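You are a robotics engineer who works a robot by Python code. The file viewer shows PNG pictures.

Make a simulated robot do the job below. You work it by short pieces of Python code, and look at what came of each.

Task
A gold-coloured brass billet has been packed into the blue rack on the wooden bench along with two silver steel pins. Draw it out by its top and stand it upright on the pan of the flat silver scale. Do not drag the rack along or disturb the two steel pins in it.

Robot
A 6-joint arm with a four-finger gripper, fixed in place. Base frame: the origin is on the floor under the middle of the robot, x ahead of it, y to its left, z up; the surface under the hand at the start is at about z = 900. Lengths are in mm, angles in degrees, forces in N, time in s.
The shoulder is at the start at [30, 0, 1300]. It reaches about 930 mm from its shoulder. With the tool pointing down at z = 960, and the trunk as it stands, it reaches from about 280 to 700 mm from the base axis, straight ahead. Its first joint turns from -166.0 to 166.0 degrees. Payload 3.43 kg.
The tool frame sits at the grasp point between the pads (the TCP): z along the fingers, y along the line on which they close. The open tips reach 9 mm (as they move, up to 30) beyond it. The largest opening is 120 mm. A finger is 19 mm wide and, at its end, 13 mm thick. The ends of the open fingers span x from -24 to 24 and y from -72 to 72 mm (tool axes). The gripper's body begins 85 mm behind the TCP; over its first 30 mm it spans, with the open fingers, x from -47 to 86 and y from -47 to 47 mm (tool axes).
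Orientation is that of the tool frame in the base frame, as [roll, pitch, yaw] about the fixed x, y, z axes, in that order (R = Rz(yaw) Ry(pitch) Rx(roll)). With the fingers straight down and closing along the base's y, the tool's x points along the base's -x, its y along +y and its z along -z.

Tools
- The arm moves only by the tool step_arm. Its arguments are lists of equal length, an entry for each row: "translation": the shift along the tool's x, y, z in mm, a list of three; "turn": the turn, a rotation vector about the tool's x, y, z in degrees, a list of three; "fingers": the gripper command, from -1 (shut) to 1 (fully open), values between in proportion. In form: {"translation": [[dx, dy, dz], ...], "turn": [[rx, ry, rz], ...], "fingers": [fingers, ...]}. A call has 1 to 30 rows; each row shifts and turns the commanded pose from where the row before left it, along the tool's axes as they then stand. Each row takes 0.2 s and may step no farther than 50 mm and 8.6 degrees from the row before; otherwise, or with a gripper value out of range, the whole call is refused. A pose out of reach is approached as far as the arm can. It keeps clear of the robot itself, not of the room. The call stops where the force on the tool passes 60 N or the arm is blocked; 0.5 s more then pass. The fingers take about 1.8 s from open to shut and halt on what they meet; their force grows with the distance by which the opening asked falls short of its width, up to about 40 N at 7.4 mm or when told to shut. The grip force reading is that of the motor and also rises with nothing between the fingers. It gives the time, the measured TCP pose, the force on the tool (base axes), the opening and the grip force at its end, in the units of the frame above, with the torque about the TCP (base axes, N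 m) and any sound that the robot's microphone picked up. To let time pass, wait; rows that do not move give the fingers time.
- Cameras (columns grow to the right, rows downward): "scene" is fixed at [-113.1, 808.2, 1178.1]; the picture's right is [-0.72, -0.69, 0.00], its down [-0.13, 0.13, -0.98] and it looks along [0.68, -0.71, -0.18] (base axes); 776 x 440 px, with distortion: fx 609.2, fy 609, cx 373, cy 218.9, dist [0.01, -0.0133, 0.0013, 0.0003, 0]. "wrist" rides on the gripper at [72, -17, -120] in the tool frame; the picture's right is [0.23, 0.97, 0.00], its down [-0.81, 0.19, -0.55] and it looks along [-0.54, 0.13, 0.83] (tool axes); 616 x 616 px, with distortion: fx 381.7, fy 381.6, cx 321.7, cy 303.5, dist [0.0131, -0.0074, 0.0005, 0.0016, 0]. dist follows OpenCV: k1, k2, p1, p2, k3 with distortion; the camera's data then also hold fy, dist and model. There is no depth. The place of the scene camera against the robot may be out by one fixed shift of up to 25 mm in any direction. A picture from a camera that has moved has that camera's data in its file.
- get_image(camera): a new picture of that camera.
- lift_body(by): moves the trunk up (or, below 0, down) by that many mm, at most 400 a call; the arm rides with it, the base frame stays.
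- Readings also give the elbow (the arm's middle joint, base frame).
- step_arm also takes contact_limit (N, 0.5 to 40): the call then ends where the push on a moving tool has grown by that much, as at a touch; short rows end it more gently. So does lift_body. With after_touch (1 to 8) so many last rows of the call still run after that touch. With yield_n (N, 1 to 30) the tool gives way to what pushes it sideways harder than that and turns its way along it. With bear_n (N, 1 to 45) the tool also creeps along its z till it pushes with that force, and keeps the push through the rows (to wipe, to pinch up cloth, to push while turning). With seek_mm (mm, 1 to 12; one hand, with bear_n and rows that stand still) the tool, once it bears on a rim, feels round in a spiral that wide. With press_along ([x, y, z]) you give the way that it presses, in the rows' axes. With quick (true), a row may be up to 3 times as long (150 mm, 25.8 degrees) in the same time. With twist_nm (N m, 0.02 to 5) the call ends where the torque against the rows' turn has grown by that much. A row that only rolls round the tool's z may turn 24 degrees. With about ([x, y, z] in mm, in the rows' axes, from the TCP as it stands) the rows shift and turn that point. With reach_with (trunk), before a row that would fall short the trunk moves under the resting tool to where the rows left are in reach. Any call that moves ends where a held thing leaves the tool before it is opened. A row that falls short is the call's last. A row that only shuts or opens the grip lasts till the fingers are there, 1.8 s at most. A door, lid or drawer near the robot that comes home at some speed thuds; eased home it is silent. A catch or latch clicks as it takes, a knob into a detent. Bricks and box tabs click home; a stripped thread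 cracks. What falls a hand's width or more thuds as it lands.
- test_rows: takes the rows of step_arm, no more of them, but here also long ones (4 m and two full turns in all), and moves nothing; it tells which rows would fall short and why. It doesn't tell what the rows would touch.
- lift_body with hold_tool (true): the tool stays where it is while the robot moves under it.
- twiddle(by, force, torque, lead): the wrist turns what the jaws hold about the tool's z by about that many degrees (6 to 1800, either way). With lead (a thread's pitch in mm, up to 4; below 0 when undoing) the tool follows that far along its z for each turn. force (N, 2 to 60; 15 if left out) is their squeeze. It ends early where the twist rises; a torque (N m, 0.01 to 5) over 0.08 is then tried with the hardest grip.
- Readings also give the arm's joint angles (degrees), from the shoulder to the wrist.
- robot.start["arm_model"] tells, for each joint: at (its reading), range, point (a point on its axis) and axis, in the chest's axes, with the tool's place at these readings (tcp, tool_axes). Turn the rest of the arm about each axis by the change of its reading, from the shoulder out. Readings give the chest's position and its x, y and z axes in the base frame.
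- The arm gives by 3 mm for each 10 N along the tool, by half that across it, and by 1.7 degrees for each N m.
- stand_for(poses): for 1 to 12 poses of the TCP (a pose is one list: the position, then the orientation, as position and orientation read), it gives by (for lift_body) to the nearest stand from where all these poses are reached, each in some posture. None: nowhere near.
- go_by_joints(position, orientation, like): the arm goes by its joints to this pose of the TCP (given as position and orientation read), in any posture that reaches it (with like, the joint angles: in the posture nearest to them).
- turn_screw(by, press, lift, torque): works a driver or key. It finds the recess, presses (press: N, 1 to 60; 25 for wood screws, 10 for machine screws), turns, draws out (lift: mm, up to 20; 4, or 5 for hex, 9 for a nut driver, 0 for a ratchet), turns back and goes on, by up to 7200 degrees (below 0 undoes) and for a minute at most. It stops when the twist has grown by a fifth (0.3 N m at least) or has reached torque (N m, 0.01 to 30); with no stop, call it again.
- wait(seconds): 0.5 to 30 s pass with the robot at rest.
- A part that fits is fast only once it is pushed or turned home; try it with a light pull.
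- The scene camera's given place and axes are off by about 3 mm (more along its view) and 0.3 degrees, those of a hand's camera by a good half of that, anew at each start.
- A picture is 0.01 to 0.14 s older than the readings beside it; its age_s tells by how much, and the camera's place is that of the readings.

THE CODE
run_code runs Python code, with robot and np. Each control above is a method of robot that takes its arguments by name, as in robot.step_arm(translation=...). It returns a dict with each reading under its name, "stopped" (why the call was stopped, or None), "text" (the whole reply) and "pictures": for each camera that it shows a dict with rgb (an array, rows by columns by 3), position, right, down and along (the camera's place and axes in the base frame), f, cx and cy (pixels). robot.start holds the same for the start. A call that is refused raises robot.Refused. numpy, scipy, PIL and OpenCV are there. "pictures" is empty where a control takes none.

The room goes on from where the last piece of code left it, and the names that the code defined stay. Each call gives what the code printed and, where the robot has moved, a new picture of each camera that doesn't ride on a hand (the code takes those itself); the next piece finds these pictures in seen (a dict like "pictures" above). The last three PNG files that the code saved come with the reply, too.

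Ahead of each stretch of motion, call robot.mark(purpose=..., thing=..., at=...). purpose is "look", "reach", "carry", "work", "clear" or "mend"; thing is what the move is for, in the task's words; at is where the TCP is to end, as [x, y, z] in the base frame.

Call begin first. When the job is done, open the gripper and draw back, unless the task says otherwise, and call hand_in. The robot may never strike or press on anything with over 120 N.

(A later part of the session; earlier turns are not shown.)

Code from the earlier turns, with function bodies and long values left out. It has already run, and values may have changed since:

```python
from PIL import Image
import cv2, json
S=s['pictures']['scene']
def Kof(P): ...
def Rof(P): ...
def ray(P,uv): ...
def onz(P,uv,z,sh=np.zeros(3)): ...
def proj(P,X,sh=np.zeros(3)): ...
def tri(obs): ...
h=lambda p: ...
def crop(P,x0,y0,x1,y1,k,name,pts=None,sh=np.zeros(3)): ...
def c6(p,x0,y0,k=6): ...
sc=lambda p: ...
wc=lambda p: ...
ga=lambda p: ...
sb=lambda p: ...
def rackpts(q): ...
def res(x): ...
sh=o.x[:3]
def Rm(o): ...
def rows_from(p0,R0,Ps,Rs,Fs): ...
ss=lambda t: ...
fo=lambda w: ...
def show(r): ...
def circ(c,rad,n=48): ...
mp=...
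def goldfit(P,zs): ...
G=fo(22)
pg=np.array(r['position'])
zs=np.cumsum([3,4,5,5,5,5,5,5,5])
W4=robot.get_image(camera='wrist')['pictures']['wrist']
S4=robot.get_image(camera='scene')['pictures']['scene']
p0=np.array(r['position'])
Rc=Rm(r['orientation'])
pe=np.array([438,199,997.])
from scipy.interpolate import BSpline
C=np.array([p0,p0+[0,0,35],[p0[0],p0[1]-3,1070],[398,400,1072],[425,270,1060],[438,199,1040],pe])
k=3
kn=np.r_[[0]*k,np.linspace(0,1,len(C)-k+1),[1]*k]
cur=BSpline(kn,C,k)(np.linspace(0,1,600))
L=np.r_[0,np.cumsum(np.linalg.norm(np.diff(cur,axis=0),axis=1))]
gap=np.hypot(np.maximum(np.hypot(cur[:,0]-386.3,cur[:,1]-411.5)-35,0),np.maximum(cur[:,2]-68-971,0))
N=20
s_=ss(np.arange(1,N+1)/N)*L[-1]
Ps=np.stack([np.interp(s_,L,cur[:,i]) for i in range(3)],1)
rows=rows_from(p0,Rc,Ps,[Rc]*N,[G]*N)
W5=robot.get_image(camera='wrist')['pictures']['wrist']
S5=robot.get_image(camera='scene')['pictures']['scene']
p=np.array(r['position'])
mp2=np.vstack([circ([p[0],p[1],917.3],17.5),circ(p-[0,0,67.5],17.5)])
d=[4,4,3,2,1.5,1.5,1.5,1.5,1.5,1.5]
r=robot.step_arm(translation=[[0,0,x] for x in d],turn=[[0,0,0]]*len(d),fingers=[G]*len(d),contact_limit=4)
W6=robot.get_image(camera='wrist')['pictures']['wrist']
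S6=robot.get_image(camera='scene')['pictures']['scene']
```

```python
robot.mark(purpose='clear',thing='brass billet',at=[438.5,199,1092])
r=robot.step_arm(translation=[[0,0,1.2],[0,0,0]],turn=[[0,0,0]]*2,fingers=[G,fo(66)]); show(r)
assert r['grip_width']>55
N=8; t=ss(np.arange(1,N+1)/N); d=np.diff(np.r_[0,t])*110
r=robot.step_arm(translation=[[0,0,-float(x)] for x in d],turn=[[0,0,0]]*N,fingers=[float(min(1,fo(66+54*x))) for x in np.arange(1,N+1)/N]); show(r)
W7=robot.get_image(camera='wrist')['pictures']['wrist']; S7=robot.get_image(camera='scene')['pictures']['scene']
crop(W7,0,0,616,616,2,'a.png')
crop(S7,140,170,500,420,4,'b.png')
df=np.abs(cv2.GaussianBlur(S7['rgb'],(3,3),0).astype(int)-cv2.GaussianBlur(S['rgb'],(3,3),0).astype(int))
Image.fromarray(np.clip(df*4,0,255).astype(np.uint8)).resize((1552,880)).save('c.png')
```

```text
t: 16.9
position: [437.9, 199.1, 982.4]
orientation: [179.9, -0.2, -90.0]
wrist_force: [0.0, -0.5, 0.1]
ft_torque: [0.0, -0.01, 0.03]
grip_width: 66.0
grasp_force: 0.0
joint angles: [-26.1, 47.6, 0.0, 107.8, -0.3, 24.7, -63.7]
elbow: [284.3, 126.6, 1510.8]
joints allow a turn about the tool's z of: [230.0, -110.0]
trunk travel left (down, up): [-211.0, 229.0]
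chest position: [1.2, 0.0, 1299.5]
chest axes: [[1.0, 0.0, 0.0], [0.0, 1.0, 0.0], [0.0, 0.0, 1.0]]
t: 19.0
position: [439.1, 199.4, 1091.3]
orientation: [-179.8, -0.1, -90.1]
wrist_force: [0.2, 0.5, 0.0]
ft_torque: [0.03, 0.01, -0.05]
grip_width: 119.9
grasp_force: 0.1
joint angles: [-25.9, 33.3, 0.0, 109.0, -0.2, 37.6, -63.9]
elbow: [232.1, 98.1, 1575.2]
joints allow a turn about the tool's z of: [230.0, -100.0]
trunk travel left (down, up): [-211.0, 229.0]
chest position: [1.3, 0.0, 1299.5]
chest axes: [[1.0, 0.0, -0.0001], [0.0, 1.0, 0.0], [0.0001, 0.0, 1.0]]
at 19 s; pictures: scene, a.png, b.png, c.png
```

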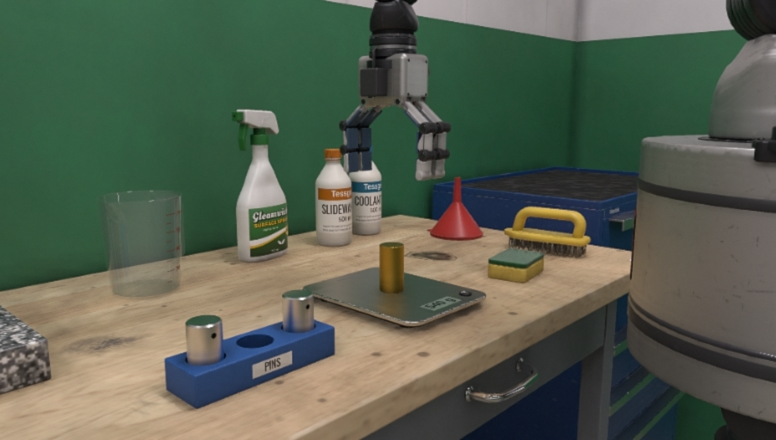

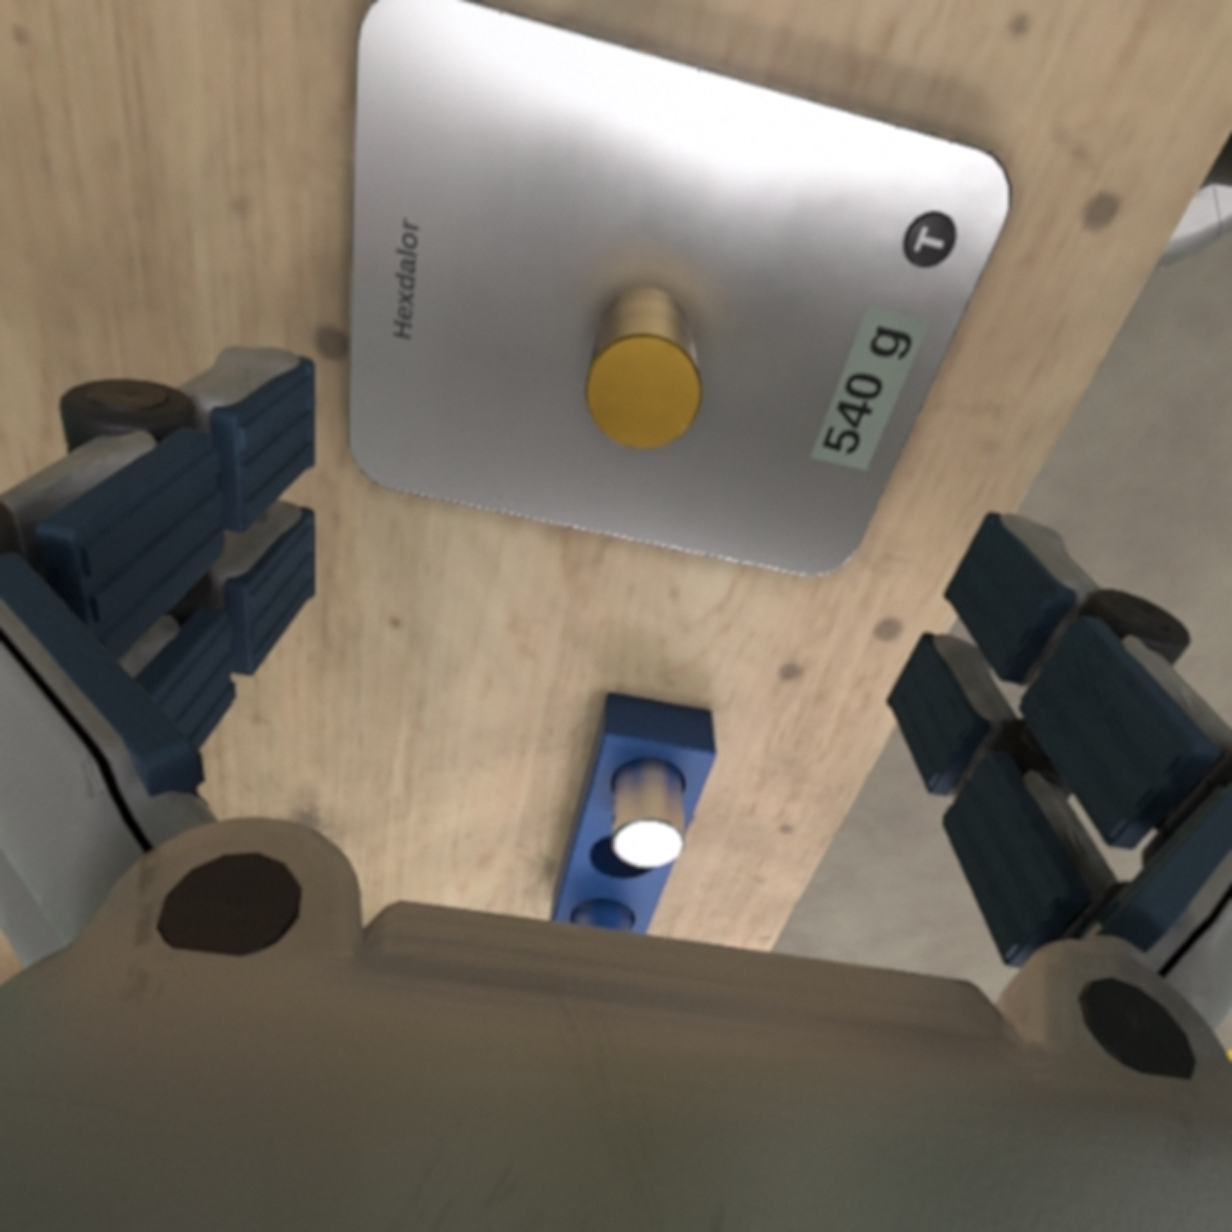

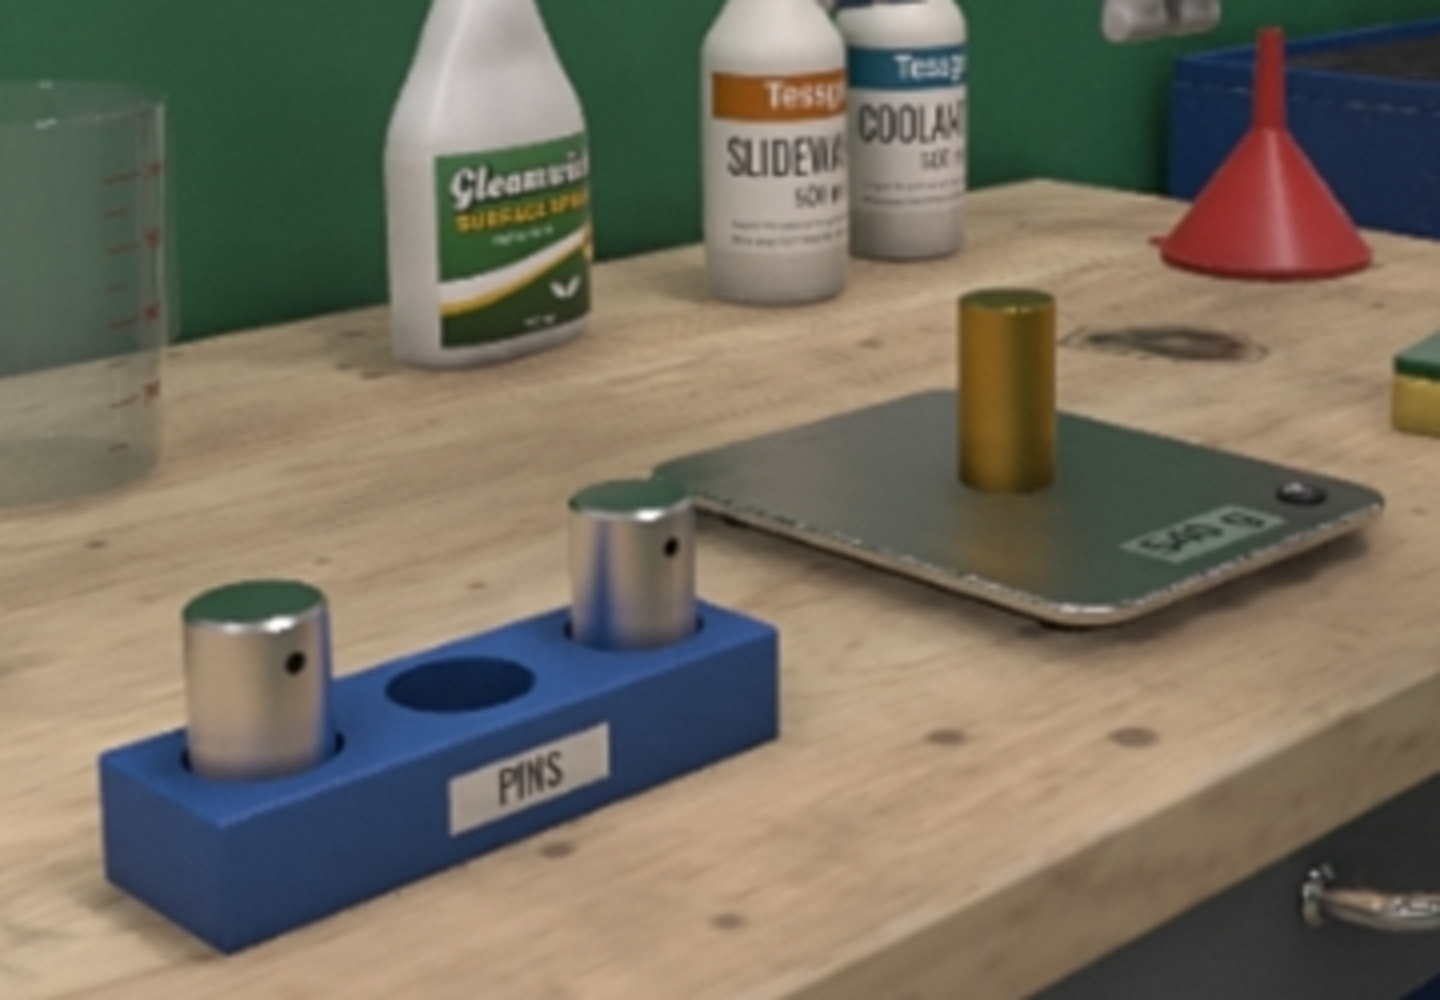

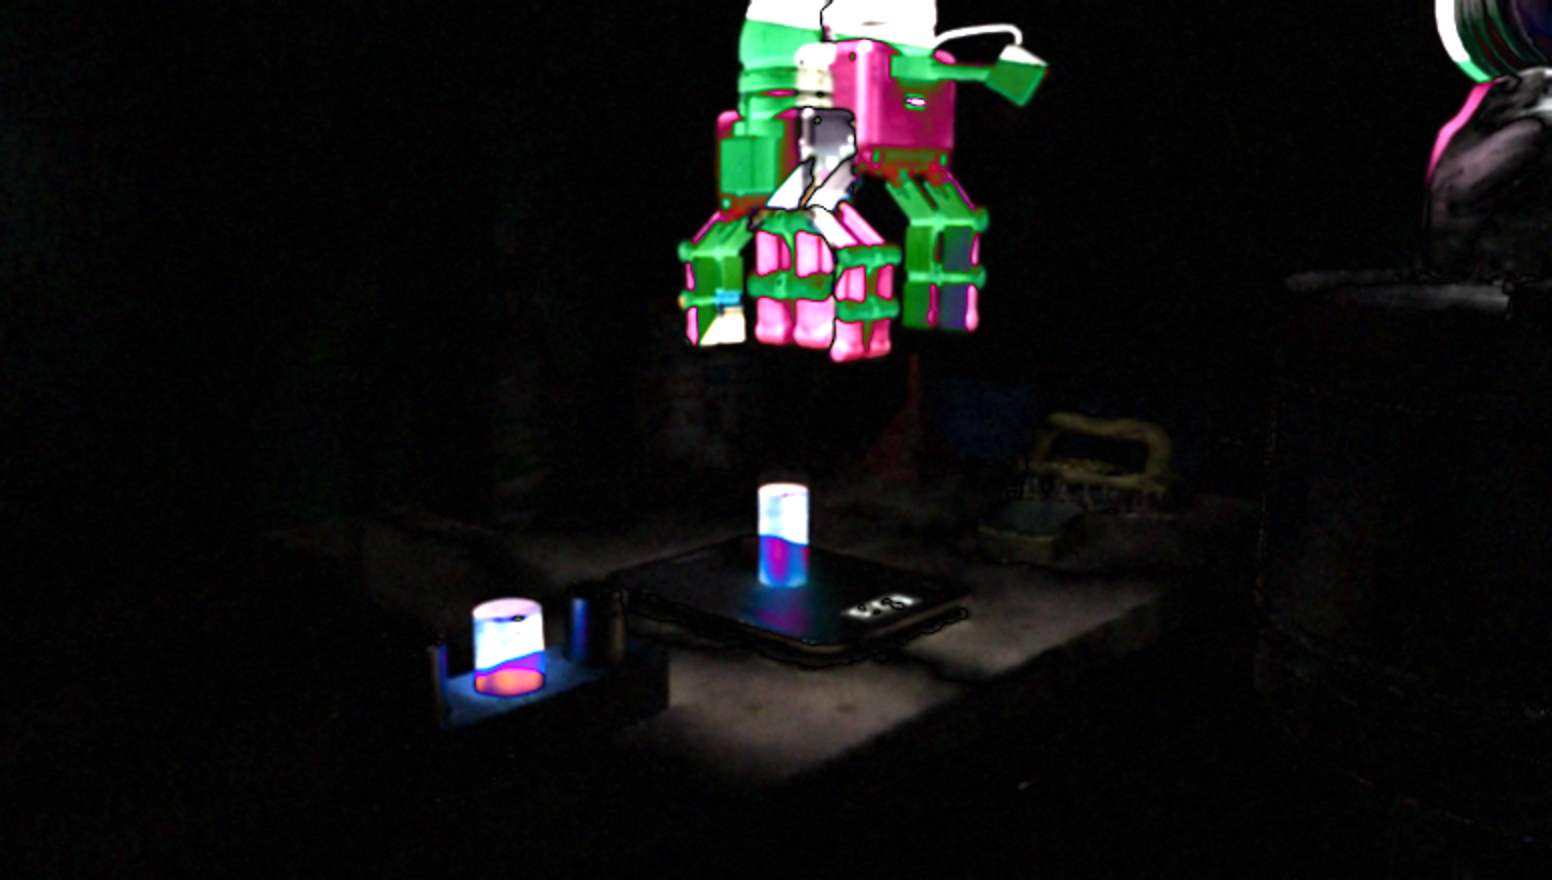

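Request:
hand_in()

```text
Handed in.
```

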